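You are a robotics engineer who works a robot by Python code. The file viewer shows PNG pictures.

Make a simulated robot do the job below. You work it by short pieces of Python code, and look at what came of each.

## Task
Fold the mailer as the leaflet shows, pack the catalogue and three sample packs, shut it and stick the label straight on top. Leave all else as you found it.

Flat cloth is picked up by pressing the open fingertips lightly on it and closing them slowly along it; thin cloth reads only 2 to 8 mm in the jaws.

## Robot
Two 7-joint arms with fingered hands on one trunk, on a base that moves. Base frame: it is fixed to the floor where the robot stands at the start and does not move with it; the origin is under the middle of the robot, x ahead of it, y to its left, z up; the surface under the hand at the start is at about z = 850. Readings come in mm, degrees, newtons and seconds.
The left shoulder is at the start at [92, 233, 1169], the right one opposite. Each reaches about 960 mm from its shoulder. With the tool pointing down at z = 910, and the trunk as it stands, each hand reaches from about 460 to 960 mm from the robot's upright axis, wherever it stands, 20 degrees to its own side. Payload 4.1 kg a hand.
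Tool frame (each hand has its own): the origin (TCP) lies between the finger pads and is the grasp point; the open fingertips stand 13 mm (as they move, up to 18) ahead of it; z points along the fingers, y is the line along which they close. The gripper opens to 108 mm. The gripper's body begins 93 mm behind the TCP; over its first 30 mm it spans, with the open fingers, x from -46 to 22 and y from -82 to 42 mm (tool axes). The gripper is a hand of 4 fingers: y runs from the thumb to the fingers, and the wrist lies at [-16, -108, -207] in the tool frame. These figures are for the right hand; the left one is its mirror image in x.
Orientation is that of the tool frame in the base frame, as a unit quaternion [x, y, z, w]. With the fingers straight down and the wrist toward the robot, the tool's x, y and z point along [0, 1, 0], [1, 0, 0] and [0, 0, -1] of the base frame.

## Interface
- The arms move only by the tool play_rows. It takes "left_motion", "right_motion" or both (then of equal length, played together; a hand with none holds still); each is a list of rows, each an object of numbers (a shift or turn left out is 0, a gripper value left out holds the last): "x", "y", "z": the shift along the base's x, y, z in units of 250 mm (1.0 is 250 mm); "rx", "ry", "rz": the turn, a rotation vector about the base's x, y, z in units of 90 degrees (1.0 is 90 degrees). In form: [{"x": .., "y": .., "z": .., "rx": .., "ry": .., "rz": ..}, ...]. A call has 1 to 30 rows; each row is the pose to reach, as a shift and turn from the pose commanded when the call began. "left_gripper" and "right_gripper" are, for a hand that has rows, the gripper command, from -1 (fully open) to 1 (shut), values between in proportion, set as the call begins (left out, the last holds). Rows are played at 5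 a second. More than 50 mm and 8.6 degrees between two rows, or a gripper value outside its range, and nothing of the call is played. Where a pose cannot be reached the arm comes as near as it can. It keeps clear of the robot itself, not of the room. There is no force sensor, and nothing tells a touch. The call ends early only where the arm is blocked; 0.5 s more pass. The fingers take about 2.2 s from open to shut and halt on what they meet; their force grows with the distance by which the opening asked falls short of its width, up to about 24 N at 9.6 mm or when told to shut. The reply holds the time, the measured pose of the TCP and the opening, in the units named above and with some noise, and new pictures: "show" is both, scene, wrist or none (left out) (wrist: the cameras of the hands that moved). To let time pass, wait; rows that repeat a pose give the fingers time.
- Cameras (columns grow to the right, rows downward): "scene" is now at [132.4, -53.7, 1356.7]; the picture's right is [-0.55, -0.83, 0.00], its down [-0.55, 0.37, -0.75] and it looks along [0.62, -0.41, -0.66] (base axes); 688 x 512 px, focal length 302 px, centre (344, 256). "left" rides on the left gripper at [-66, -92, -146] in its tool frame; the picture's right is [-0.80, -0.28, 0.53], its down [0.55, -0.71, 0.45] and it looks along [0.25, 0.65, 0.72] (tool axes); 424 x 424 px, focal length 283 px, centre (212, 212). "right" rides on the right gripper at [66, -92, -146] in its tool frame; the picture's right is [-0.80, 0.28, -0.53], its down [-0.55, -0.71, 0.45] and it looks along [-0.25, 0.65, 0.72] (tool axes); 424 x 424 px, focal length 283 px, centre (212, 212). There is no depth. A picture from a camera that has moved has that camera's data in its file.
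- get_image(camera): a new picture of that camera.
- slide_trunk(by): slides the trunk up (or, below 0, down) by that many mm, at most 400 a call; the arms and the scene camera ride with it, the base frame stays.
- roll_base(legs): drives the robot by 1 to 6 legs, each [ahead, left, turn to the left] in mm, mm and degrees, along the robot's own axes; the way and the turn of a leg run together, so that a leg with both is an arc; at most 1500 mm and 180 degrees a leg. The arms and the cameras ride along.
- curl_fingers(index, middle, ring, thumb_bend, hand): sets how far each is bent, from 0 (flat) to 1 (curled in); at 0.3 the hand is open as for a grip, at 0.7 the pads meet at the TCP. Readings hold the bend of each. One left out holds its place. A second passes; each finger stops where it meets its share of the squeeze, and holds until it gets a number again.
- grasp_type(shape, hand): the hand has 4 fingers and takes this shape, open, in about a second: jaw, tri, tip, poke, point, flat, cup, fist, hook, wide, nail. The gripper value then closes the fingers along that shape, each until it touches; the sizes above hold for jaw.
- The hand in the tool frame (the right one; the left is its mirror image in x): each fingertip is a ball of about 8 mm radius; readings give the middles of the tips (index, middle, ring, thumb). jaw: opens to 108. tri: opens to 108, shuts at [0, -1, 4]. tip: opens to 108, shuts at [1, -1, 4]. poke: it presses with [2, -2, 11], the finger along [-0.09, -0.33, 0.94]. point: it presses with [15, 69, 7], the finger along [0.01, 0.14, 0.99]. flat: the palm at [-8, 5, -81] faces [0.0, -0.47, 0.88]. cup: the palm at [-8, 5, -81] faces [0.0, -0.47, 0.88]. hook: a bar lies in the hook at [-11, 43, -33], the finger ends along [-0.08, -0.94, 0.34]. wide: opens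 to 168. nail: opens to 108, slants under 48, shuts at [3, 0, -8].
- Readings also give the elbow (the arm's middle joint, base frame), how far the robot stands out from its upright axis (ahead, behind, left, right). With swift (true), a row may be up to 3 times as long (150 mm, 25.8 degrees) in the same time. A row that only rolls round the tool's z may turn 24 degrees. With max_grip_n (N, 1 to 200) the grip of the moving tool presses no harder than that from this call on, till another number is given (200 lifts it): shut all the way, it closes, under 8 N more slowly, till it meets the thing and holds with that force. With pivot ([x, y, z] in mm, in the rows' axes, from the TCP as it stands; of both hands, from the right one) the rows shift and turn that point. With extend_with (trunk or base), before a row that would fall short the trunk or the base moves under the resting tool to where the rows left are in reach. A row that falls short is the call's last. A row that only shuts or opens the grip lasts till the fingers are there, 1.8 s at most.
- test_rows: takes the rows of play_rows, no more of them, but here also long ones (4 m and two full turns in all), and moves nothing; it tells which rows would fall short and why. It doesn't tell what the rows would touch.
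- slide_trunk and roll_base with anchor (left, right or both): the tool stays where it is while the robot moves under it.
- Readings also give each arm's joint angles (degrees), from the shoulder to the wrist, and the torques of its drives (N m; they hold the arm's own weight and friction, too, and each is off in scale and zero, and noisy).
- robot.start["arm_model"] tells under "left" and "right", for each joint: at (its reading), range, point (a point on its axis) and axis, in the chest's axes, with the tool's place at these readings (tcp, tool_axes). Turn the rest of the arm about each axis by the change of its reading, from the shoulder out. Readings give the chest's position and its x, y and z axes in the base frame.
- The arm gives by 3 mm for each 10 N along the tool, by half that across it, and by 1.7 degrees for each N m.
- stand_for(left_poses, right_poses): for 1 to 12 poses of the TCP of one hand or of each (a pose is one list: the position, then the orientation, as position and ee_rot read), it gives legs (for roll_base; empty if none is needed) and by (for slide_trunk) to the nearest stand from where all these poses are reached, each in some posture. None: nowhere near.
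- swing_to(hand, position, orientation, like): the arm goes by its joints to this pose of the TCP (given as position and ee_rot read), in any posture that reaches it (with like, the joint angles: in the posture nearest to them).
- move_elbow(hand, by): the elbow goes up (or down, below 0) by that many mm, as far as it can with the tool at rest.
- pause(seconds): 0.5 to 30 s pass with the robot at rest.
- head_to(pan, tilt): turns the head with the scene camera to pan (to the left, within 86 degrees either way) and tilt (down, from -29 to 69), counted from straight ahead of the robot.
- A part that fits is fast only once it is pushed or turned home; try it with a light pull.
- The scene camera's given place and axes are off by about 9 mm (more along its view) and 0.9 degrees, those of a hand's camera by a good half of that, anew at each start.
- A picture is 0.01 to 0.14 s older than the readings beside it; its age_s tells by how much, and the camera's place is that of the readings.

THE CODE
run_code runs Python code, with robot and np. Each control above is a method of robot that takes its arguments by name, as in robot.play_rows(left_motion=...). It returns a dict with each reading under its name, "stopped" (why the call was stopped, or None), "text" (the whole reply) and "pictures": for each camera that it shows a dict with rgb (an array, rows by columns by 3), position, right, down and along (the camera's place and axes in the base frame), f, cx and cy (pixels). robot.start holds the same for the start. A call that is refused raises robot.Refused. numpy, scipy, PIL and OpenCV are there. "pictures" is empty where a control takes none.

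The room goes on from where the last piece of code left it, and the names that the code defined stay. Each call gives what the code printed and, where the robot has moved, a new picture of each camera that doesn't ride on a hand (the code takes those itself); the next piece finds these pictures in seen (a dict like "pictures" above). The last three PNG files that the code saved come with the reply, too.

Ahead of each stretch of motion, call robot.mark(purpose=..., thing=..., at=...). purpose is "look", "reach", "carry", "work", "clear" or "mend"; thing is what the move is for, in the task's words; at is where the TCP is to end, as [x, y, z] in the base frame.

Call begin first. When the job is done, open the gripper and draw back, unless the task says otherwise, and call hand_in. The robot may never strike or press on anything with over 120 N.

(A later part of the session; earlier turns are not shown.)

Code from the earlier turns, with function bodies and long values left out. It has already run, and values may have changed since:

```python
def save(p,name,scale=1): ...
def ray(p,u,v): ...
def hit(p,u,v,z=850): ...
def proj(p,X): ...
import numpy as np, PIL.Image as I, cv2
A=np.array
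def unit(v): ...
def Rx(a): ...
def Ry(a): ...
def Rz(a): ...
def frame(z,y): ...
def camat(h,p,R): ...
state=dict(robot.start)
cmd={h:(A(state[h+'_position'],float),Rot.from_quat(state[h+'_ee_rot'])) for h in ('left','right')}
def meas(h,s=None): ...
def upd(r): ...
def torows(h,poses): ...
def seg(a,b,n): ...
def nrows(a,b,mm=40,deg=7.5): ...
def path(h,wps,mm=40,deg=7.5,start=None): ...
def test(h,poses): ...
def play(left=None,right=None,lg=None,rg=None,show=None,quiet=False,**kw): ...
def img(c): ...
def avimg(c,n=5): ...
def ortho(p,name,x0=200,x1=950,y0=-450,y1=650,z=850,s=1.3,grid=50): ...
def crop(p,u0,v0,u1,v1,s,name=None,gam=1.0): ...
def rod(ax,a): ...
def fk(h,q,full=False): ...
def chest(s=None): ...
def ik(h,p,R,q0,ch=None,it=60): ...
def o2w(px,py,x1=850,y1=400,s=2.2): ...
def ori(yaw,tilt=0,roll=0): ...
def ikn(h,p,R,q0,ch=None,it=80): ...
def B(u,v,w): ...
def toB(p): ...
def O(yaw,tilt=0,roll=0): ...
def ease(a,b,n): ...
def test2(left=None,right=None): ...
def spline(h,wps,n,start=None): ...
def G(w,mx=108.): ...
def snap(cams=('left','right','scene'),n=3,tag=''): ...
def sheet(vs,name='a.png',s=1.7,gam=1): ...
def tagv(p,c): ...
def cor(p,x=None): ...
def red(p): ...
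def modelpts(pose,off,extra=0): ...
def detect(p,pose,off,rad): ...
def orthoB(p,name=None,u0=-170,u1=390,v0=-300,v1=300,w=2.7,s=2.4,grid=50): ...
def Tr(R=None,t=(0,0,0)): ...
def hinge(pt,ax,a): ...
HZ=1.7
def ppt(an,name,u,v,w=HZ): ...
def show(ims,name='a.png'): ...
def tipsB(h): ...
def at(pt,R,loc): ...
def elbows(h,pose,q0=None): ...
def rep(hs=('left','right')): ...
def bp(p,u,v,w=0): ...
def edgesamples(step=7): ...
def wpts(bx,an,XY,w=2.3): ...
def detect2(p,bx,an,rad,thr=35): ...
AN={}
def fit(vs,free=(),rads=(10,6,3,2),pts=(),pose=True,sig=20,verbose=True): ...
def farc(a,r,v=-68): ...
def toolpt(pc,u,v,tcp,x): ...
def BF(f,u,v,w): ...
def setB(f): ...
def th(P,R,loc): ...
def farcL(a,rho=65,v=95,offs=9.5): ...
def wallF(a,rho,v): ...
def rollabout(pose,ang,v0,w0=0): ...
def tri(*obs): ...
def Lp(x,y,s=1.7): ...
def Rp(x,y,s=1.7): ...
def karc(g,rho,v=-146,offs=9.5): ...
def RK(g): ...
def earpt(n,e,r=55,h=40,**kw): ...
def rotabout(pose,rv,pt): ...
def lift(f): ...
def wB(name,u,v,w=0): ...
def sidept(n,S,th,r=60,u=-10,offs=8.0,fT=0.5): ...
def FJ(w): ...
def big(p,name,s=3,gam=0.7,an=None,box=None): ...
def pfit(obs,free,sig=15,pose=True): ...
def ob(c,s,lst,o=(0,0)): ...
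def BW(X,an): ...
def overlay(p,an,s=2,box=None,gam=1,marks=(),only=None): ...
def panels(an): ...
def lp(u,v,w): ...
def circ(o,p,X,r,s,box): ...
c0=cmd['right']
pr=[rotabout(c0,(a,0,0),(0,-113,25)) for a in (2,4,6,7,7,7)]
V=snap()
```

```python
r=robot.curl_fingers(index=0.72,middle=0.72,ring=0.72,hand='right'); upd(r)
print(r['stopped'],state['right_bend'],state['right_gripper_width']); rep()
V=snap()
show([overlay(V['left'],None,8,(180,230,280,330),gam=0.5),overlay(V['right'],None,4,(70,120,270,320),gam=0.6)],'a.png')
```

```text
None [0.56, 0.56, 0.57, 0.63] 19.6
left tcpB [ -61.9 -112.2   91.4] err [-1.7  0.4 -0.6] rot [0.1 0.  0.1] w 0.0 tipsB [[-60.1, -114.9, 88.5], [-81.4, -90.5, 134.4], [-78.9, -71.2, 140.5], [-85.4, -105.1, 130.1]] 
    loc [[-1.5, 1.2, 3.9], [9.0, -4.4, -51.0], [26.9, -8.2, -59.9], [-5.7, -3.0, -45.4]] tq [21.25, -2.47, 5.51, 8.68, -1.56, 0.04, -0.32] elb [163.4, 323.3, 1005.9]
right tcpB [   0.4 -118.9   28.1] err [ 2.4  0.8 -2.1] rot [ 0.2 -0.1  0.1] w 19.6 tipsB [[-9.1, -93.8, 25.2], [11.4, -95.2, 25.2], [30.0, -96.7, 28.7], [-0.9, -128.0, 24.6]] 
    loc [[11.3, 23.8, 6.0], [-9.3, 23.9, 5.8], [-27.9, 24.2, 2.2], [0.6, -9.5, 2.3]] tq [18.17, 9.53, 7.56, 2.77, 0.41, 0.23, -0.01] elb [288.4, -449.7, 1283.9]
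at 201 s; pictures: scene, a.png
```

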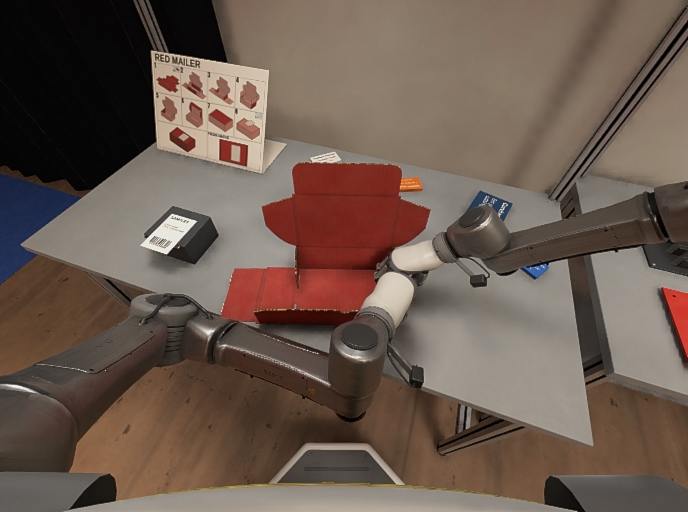

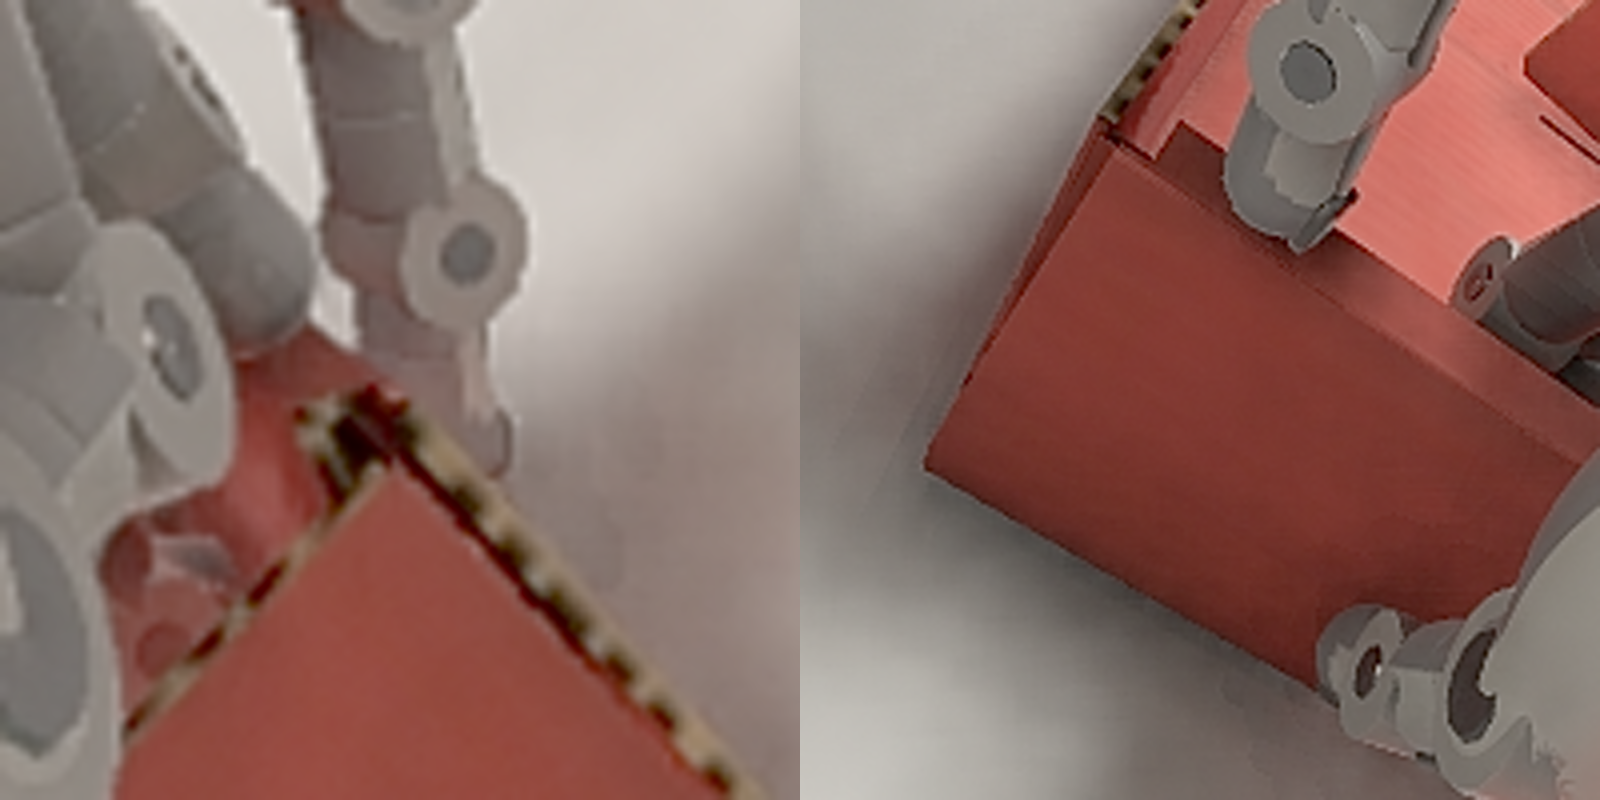

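```python
robot.mark(purpose='mend',thing='right inner wall of the mailer',at=B(-2,-115,31).round().tolist())
c0=cmd['right']; Rt=c0[1]
pr=[(B(-2,v,w),Rt) for v,w in ((-115,31),(-111,32),(-109,32),(-109,32))]
play(left=[lp(-62,-117,95),lp(-62,-117,98)],right=pr,rg=G(38))
rep()
pr=[(B(-2,v,w),Rt) for v,w in ((-112,32),(-115,32),(-117,32),(-118,32),(-118,32),(-118,32),(-118,32))]
play(right=pr,rg=1)
rep(); print(state['right_bend'])
V=snap()
show([overlay(V['left'],None,8,(180,230,280,330),gam=0.5),overlay(V['right'],None,4,(70,120,270,320),gam=0.6)],'a.png')
```

```text
left at [310.6 -85.5 951.7] err [-0.6  0.2  0.7] 0.1 w 0.0 q [43.2, 17.3, -89.7, 122.4, -23.3, -87.9, 81.1] elb [165.4, 323.6, 1005.9]
right at [368.8 -71.  880.6] err [ 0.8  1.2 -2.4] 0.2 w 44.9 q [76.7, 59.3, -118.4, 105.2, -13.7, 15.2, 73.3] elb [291.2, -444.1, 1279.8]
left tcpB [ -60.8 -112.3  100.7] err [-0.6  0.3  0.7] rot [0.1 0.  0.1] w 0.0 tipsB [[-60.8, -115.9, 98.5], [-80.3, -90.6, 143.7], [-77.8, -71.3, 149.8], [-84.3, -105.2, 139.4]] 
    loc [[-3.1, 0.5, 2.8], [9.0, -4.4, -51.0], [26.9, -8.2, -59.9], [-5.7, -3.0, -45.4]] tq [21.56, -2.53, 5.45, 8.41, -1.54, 0.21, -0.29] elb [165.4, 323.6, 1005.9]
right tcpB [  -1.  -107.9   29.6] err [ 1.   1.1 -2.4] rot [ 0.2 -0.1  0. ] w 44.9 tipsB [[-6.5, -77.1, 28.5], [11.9, -77.4, 29.1], [29.3, -81.9, 31.5], [-1.7, -134.7, 24.2]] 
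    loc [[7.8, 30.0, 4.9], [-10.5, 31.1, 4.3], [-28.2, 28.3, 1.4], [-1.3, -27.2, 2.0]] tq [18.86, 10.01, 7.65, 2.28, 0.23, 0.07, -0.14] elb [291.2, -444.1, 1279.8]
right at [370.8 -80.5 879.8] err [ 1.3  0.6 -3.2] 0.2 w 17.4 q [76.5, 60.3, -118.3, 105.1, -13.8, 16.1, 72.7] elb [288.1, -449.8, 1284.8]
left tcpB [ -60.8 -112.4  100.5] err [-0.6  0.2  0.5] rot [0.1 0.  0.1] w 0.0 tipsB [[-60.8, -115.9, 98.3], [-80.3, -90.7, 143.5], [-77.8, -71.4, 149.6], [-84.3, -105.3, 139.2]] 
    loc [[-3.1, 0.5, 2.8], [9.0, -4.4, -51.0], [26.9, -8.2, -59.9], [-5.7, -3.0, -45.4]] tq [21.67, -2.13, 5.31, 8.66, -1.59, 0.23, -0.27] elb [165.4, 323.6, 1005.9]
right tcpB [  -0.6 -117.6   28.8] err [ 1.4  0.4 -3.2] rot [ 0.2 -0.1  0. ] w 17.4 tipsB [[-7.7, -103.8, 27.2], [10.1, -104.6, 26.7], [27.5, -102.7, 31.4], [-3.1, -124.4, 28.1]] 
    loc [[8.1, 13.0, 3.3], [-9.7, 13.4, 3.7], [-26.9, 17.2, -0.7], [2.0, -7.0, -0.2]] tq [19.84, 9.03, 7.91, 3.03, 0.32, 0.2, -0.04] elb [288.1, -449.8, 1284.8]
[0.68, 0.67, 0.64, 0.65]
at 205 s; pictures: scene, a.png
```

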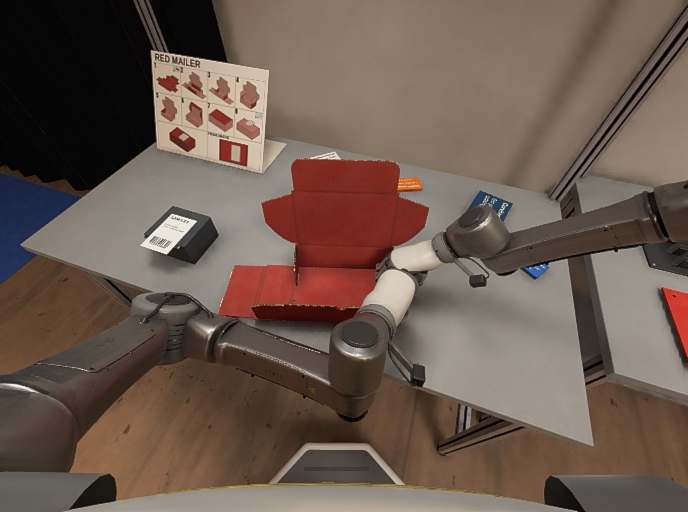

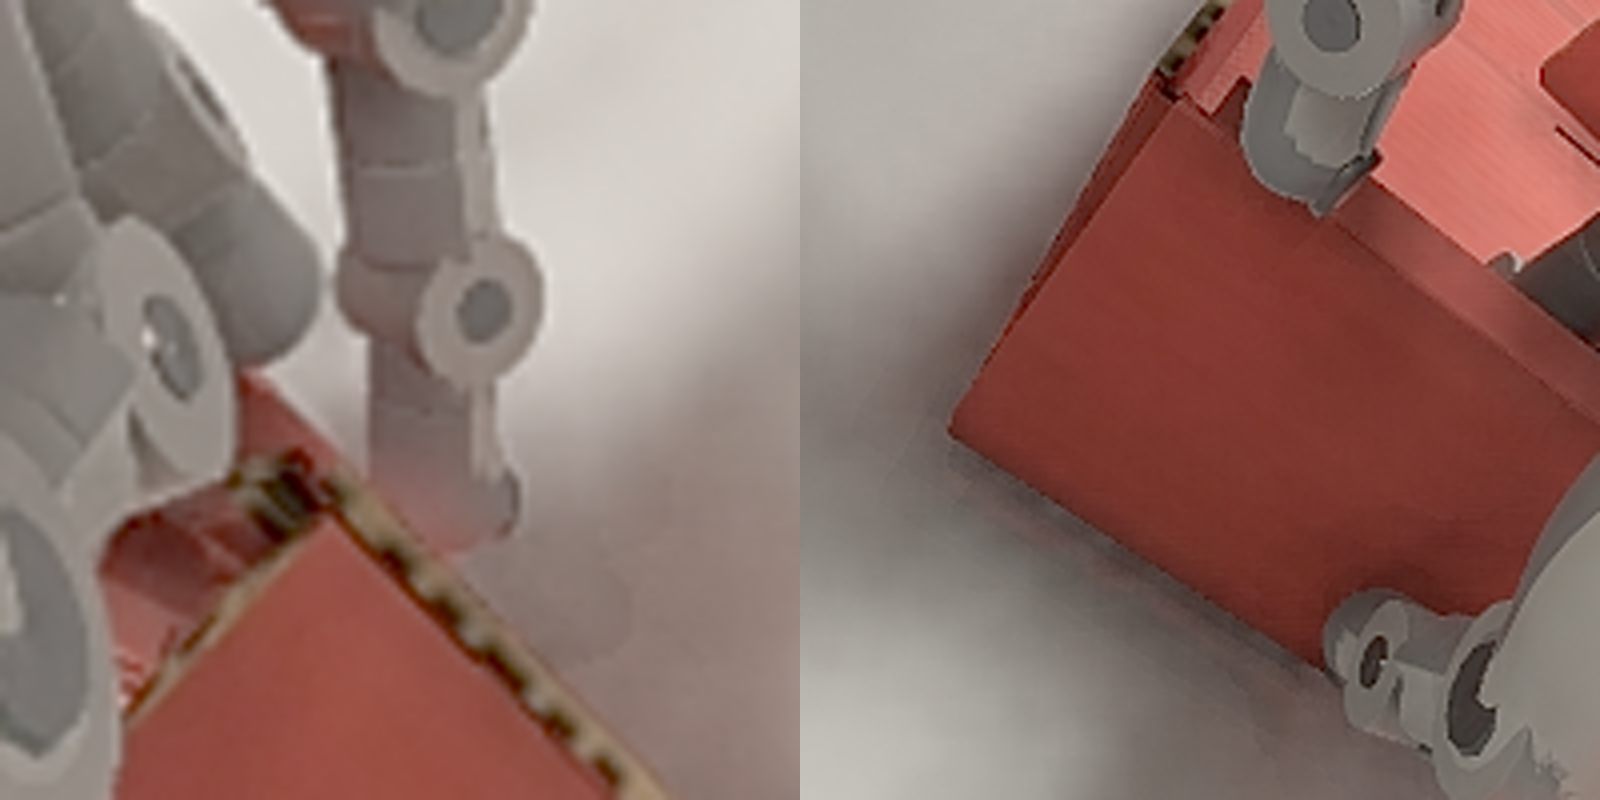

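```python
big(V['scene'],'s.png',5,0.8,None,(200,150,460,360))
big(V['right'],'r.png',3,0.6); big(V['left'],'l.png',6,0.55,None,(150,220,330,400))
```

```text
at 205 s; pictures: s.png, r.png, l.png
```

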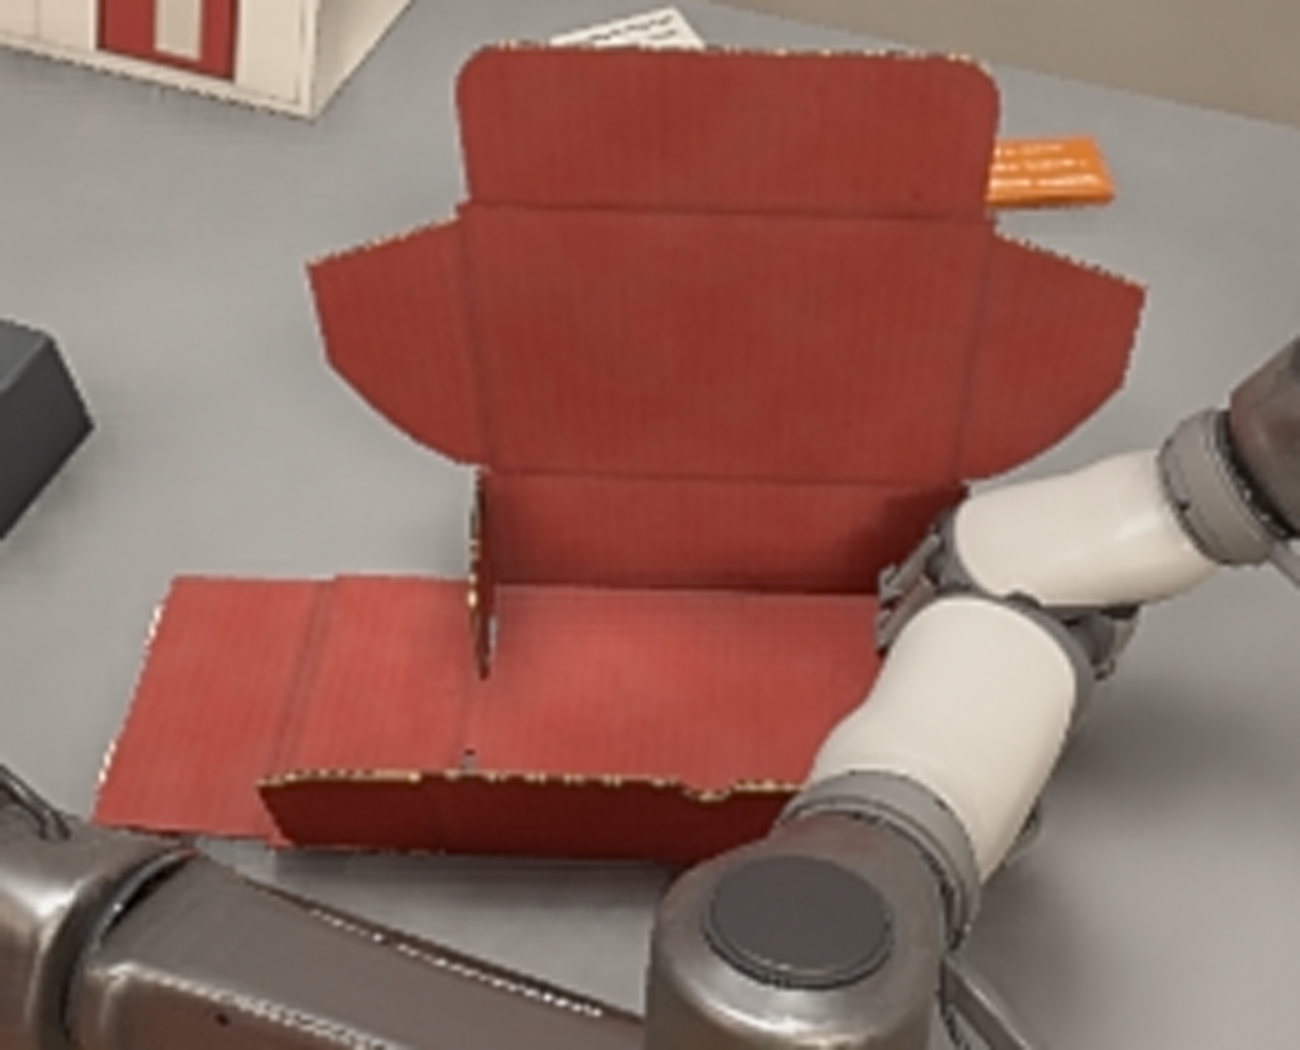

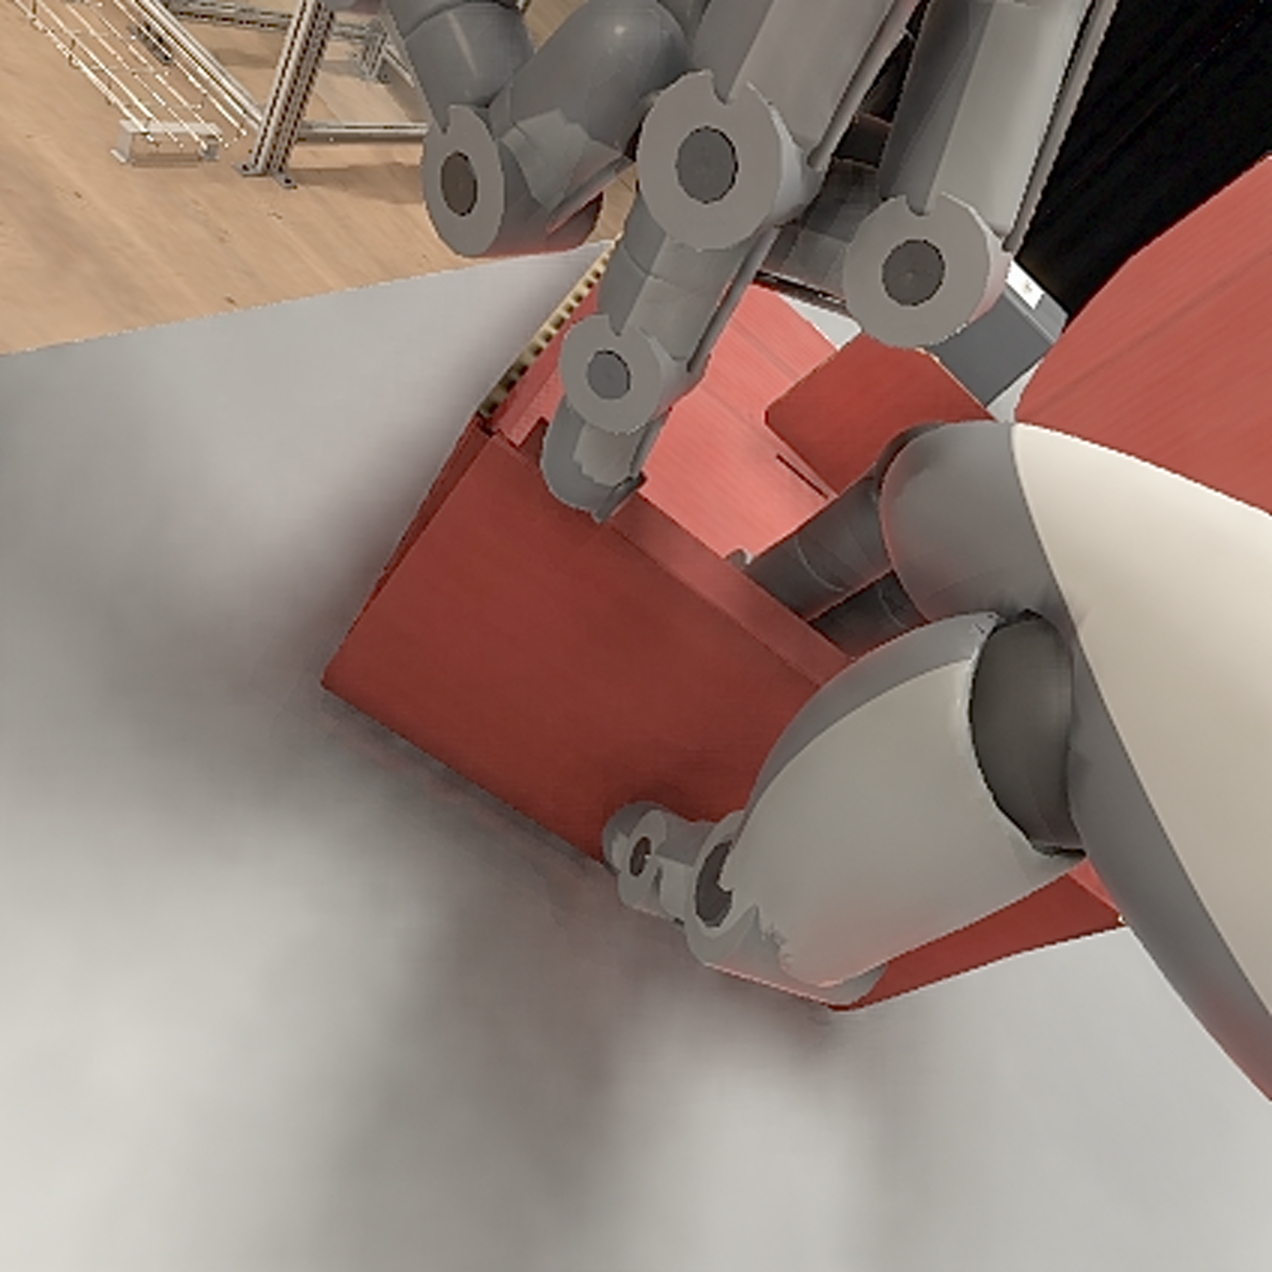

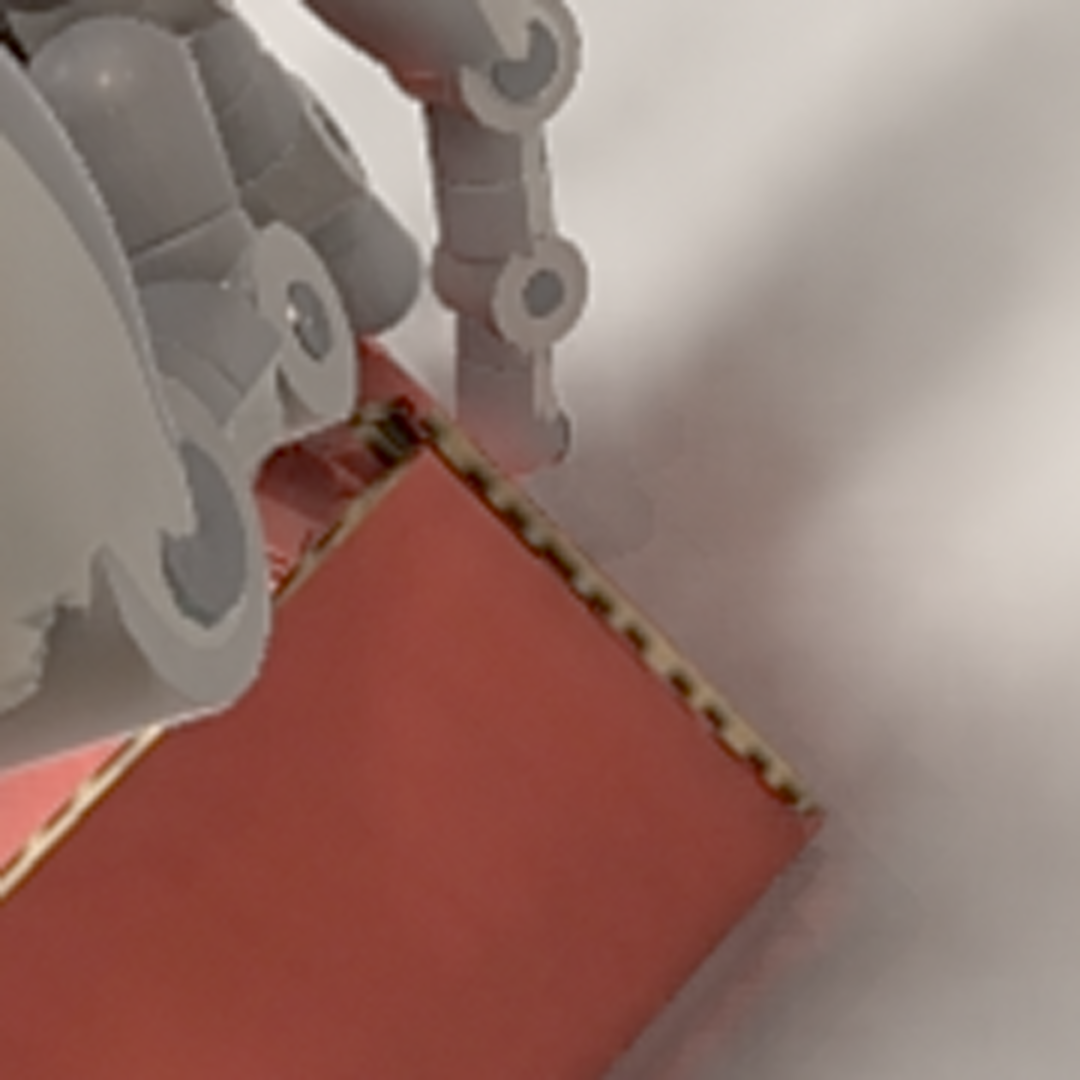

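```python
AN.update(TR=62,IR=118,SR=90)
obs=ob('right',3,[('base',(24,113.5),(778,455)),('base',(56,113.5),(827,496)),('base',(-77,-120.5),(322,685)),('base',(77,-120.5),(840,1010)),('SR',(-77,-196.5),(497,434)),('IR',(-70.5,-203.5),(541,418)),('F',(-152.8,-117.5),(481,418))])
obs+=ob('scene',5,[('IL',(70.5,278.5),(175,577)),('IL',(-70.5,278.5),(96,822)),('lid',(301,109.5),(460,205)),('lid',(301,-109.5),(995,220)),('WL',(271,177),(308,267)),('eFL',(-135.5,189.5),(260,783)),('K',(152.5,117.5),(484,470))],(200,150))
obs+=ob('left',6,[('base',(-77,-120.5),(822,820)),('IR',(-70.5,-203.5),(362,415)),('F',(-152.8,-117.5),(420,448)),('SR',(-77,-196.5),(430,420))],(150,220))
pfit(obs,['F','K','lid','WL','SR','TR','eFL','rx','ry','dz'],sig=20)
print('I crease',ppt(AN,'IR',0,-203.5),'Ltip',tipsB('left')[0],'R',tipsB('right'))
print('strip W',BW(A([ppt(AN,'TR',-56,-200,-1+HZ)]),AN),toB(BW(A([ppt(AN,'TR',-56,-203,-1+HZ)]),AN)[0]))
```

```text
box [359.6, 38.9, 4.8] {'F': 87.7, 'K': 81.5, 'lid': 3.6, 'WL': 3.6, 'SR': 90.2, 'TR': 56.6, 'eFL': 2.0, 'rx': -0.7, 'ry': 1.5, 'dz': 5.4} res [0.8, 0.9, 2.3, 3.2, 3.3, 3.6, 0.5, 1.2, 1.8, 0.1, 1.2, 0.2, 0.4, 1.0, 0.9, 2.4, 0.4, 0.3]
I crease [   0.         -114.26798293   81.6322521 ] Ltip [ -58.94081871 -123.52547427   98.25841571] R [[  -7.08421624 -106.70691897   27.20609095]
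 [  10.7048987  -106.02308495   26.71643701]
 [  27.8985636  -102.5698384    31.41675355]
 [  -0.70668163 -126.90361133   28.14453103]]
strip W [[315.66009866 -81.96271455 939.72546937]] [ -53.82223733 -114.24256673   90.33763728]
at 205 s; pictures: none, as the robot has not moved
```

```python
robot.mark(purpose='work',thing='tabs of the right wall',at=B(-58,-117,85).round().tolist())
c0=cmd['right']
pr=[]
for a,dz in ((-1.5,-3),(-3,-5),(-4.5,-7),(-6,-8),(-7,-9),(-8,-10),(-8,-10)):
    p=rotabout(c0,(a,0,0),(0,-116,27)); pr.append((p[0]+[0,0,dz],p[1]))
off=A([0.5,0,0])
pl=[lp(-58,v,w) for v,w in ((-119,97),(-117,92),(-116.5,87),(-116.5,82),(-116.5,78),(-116.5,75),(-116.5,75))]
play(left=pl,right=pr)
rep(); print(state['right_bend'])
V=snap()
show([overlay(V['left'],None,8,(180,230,280,330),gam=0.5),overlay(V['right'],None,4,(70,100,270,300),gam=0.6)],'a.png')
```

```text
left at [307.5 -78.8 939.2] err [-4.  -0.7 11.2] 0.9 w 0.0 q [42.3, 18.9, -90.8, 121.5, -25.5, -85.6, 82.7] elb [159.8, 332.0, 1003.1]
right at [368.8 -78.5 875.3] err [-0.6  1.9  1.7] 0.5 w 11.9 q [85.5, 55.1, -128.1, 105.2, -14.8, 12.0, 79.7] elb [313.0, -406.7, 1317.5]
left tcpB [ -61.7 -112.9   88.2] err [-4.1 -0.3 11.2] rot [-0.6 -0.7  0.1] w 0.0 tipsB [[-58.3, -116.3, 85.7], [-83.6, -92.5, 130.7], [-82.9, -73.1, 136.6], [-86.3, -107.5, 126.5]] 
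    loc [[-1.6, 2.8, 4.4], [9.0, -4.4, -51.0], [26.9, -8.2, -59.9], [-5.7, -3.0, -45.4]] tq [9.11, 1.85, -3.03, 2.56, 3.82, -0.3, -0.56] elb [159.8, 332.0, 1003.1]
right tcpB [  -0.6 -117.7   24.3] err [-0.5  1.9  1.7] rot [ 0.4 -0.2 -0.2] w 11.9 tipsB [[-8.1, -107.8, 21.0], [9.1, -107.4, 20.7], [26.8, -105.4, 25.4], [-1.4, -126.9, 23.3]] 
    loc [[7.4, 10.0, 3.2], [-9.8, 10.3, 3.4], [-27.5, 12.1, -1.4], [0.9, -9.1, 1.1]] tq [15.67, 4.86, 3.79, 2.85, 0.0, 0.03, -0.06] elb [313.0, -406.7, 1317.5]
[0.7, 0.69, 0.68, 0.66]
at 206 s; pictures: scene, a.png
```

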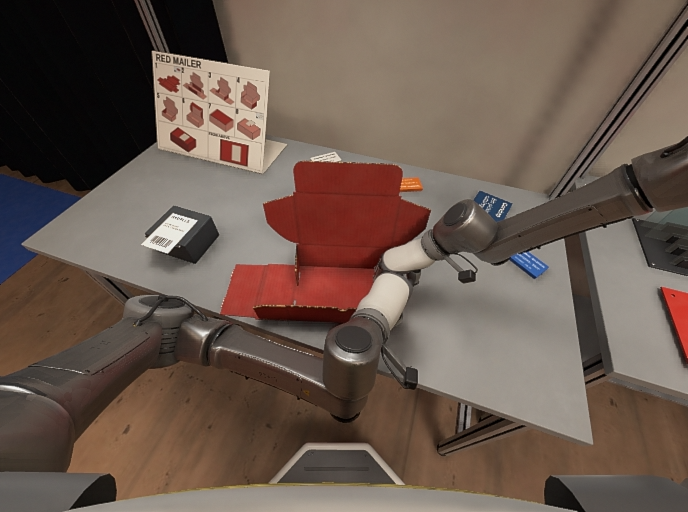

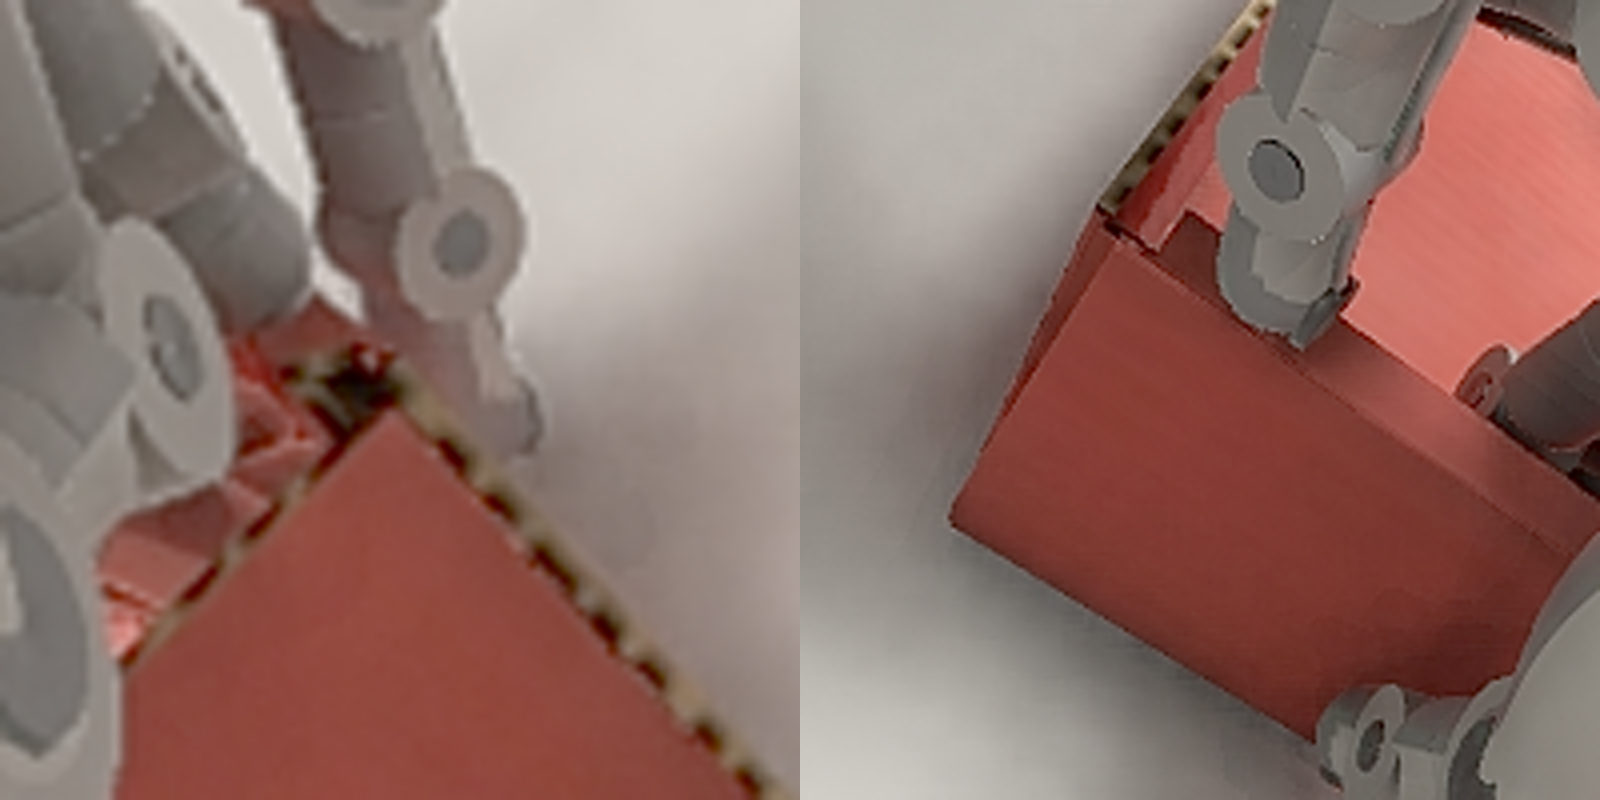

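```python
X=B(*tipsB('left')[0])
b1=(190,245,250,305); b2=(125,135,205,205)
ims=[]
for T in (58,85):
    an={**AN,'TR':T,'IR':181-T,'dz':0.5,'ry':0,'rx':0}
    ims.append(overlay(V['left'],an,12,b1,gam=0.5,only=['SR','TR','IR']))
show(ims,'l.png')
I.fromarray(overlay(V['left'],None,18,b1,gam=0.5)).save('l2.png')
I.fromarray(overlay(V['right'],None,14,b2,gam=0.5)).save('r.png')
```

```text
at 206 s; pictures: l.png, l2.png, r.png
```

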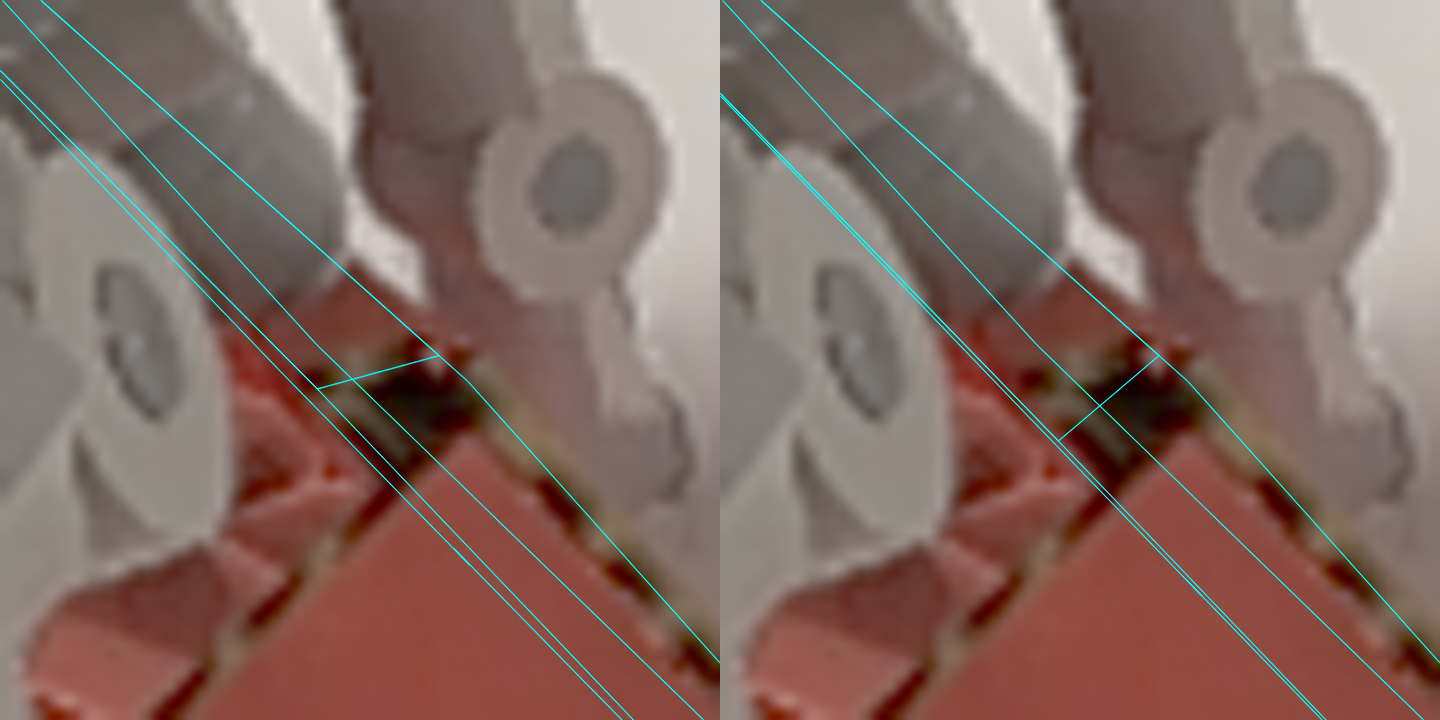

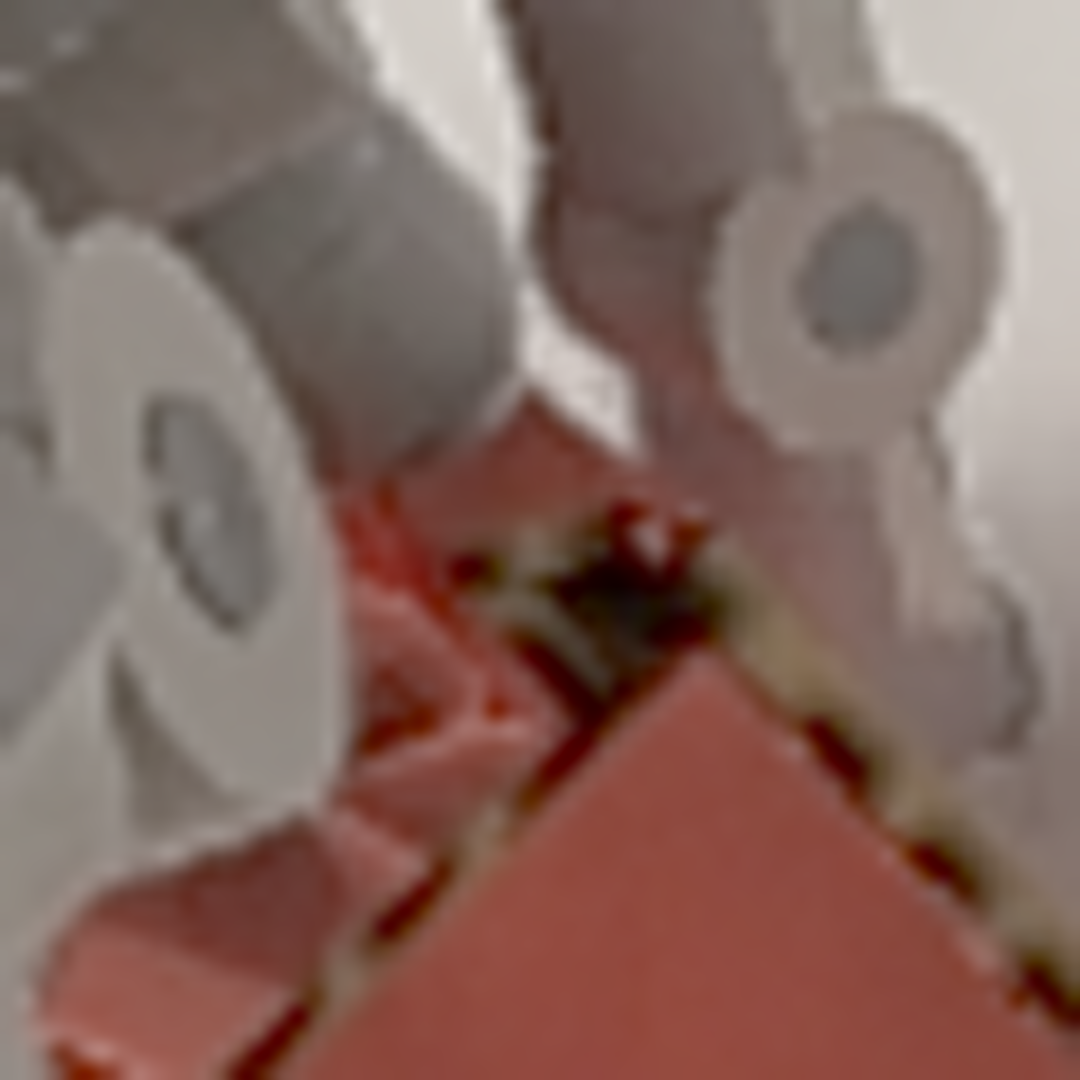

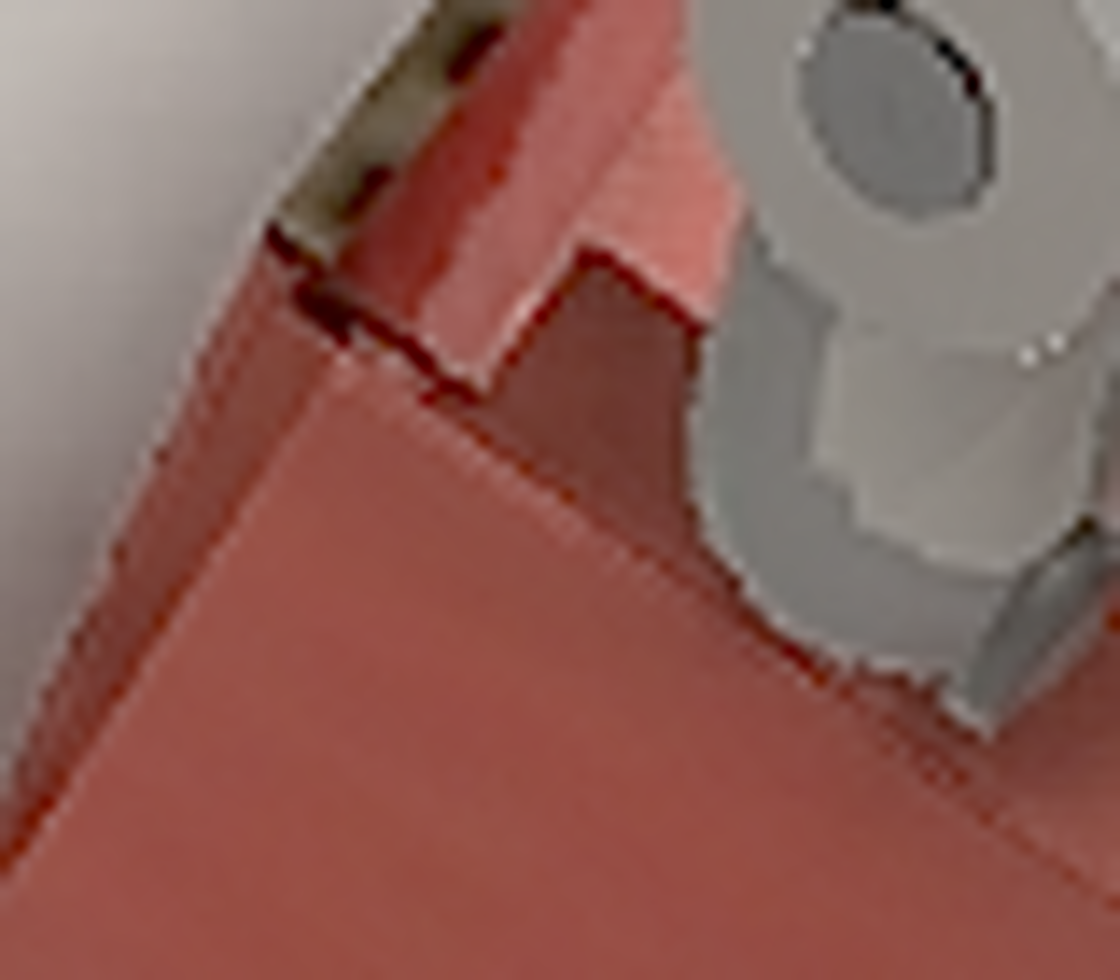

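```python
play(right=[cmd['right']]*4,rg=1,max_grip_n=3)
rep(); print(state['right_bend'])
V=snap()
show([overlay(V['left'],None,13,b1,gam=0.5),overlay(V['right'],None,4,(70,100,270,300),gam=0.6)],'a.png')
```

```text
right at [368.1 -77.2 871.3] err [-1.3  3.2 -2.3] 0.3 w 11.5 q [85.2, 54.9, -128.1, 105.1, -14.8, 11.9, 79.6] elb [309.8, -407.8, 1314.7]
left tcpB [ -61.6 -113.7   89.2] err [-3.9 -1.1 12.2] rot [-0.6 -0.8 -0.2] w 0.0 tipsB [[-57.8, -118.2, 87.3], [-83.5, -93.1, 131.6], [-82.7, -73.6, 137.5], [-86.2, -108.1, 127.5]] 
    loc [[-2.5, 3.8, 4.3], [9.0, -4.4, -51.0], [26.9, -8.2, -59.9], [-5.7, -3.0, -45.4]] tq [8.08, 3.42, -3.59, 2.09, 4.05, -0.66, -0.6] elb [159.8, 332.0, 1003.1]
right tcpB [  -1.2 -116.4   20.3] err [-1.1  3.3 -2.3] rot [ 0.2 -0.  -0.1] w 11.5 tipsB [[-10.1, -103.9, 16.3], [7.6, -104.3, 17.4], [26.3, -104.3, 19.4], [-2.1, -128.7, 18.3]] 
    loc [[8.7, 12.6, 3.9], [-9.0, 12.0, 2.6], [-27.6, 11.8, 0.4], [1.0, -12.3, 2.2]] tq [18.32, 7.99, 6.35, 2.11, 0.2, 0.16, -0.09] elb [309.8, -407.8, 1314.7]
[0.68, 0.68, 0.67, 0.66]
at 208 s; pictures: scene, a.png
```

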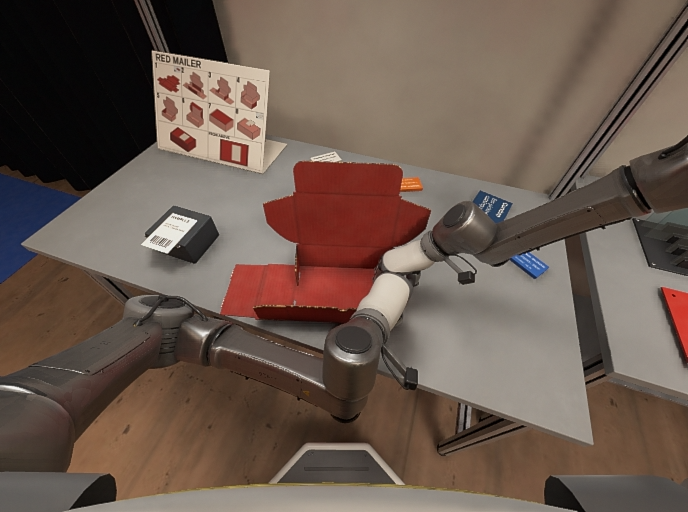

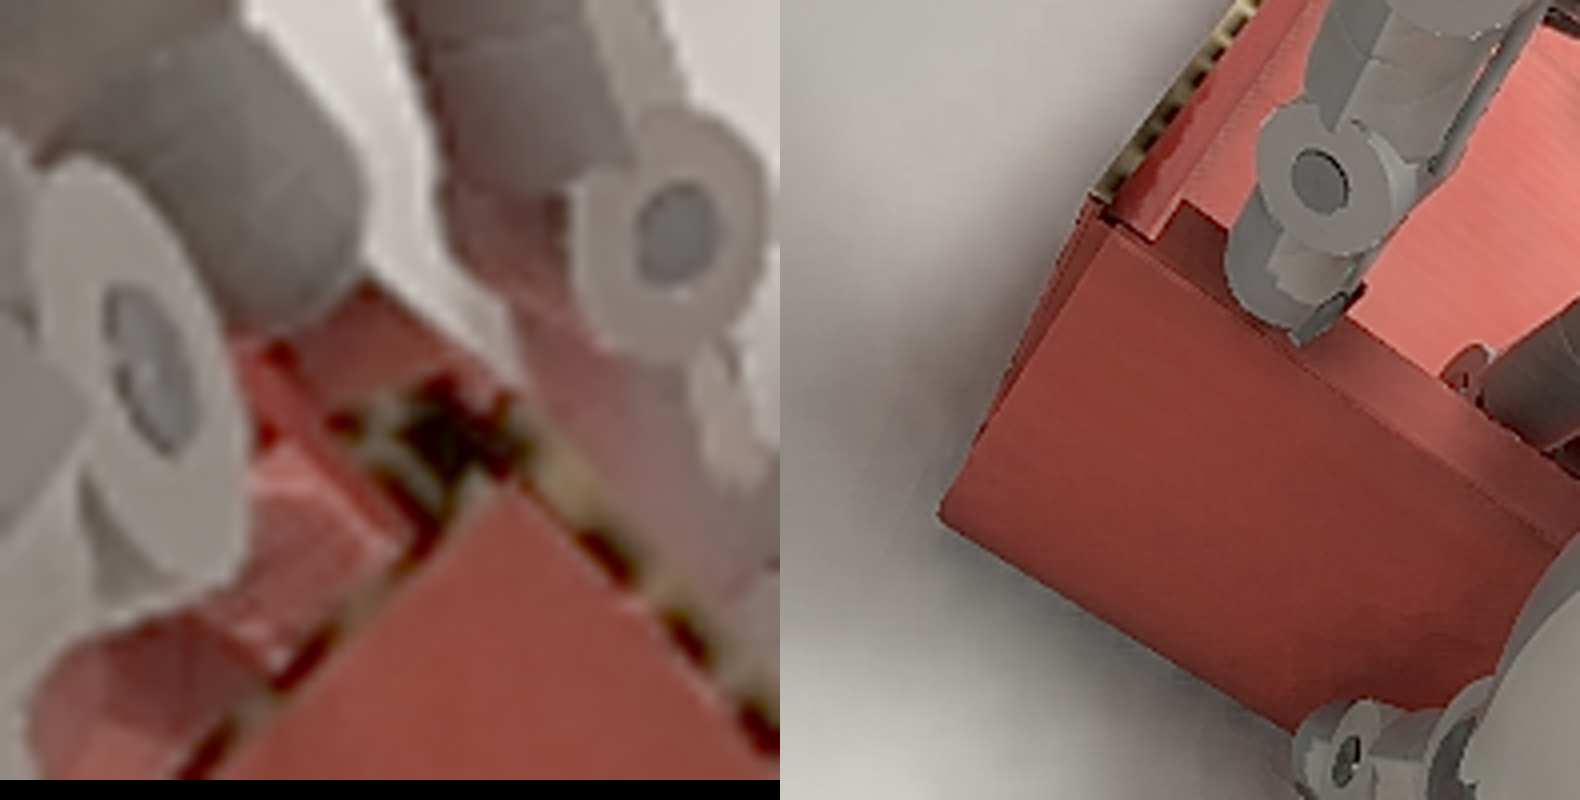

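```python
pl=[lp(-58,v,w) for v,w in ((-116,86),(-113,92),(-110.5,90),(-110.5,84),(-110.5,79),(-110.5,75))]
play(left=pl)
rep(); print(state['right_bend'])
V=snap()
show([overlay(V['left'],None,13,(200,235,260,295),gam=0.5),overlay(V['right'],None,4,(70,100,270,300),gam=0.6)],'a.png')
```

```text
left at [310.7 -72.2 927.6] err [-0.3 -0.1 -0.4] 0.1 w 0.0 q [41.6, 20.0, -91.2, 121.3, -25.6, -84.7, 83.1] elb [159.4, 337.8, 1005.1]
left tcpB [ -58.  -106.6   76.6] err [-0.3 -0.  -0.4] rot [-0.1  0.1  0.1] w 0.0 tipsB [[-55.6, -109.7, 74.1], [-79.3, -86.6, 119.6], [-78.5, -67.2, 125.6], [-82.0, -101.5, 115.3]] 
    loc [[-1.8, 1.9, 3.8], [9.0, -4.4, -51.0], [26.9, -8.2, -59.9], [-5.7, -3.0, -45.4]] tq [20.5, -1.21, 4.67, 8.63, -1.61, 0.28, -0.26] elb [159.4, 337.8, 1005.1]
right tcpB [  -0.9 -118.3   19.9] err [-0.7  1.3 -2.7] rot [ 0.2 -0.  -0.1] w 10.1 tipsB [[-10.1, -107.9, 15.3], [9.2, -106.5, 15.9], [26.6, -106.2, 19.0], [-1.1, -131.4, 17.2]] 
    loc [[9.1, 10.6, 4.6], [-10.2, 11.8, 3.7], [-27.6, 11.8, 0.4], [0.3, -13.0, 2.9]] tq [18.88, 7.27, 7.58, 2.52, 0.33, 0.2, -0.02] elb [309.8, -407.8, 1314.7]
[0.68, 0.68, 0.67, 0.66]
at 210 s; pictures: scene, a.png
```

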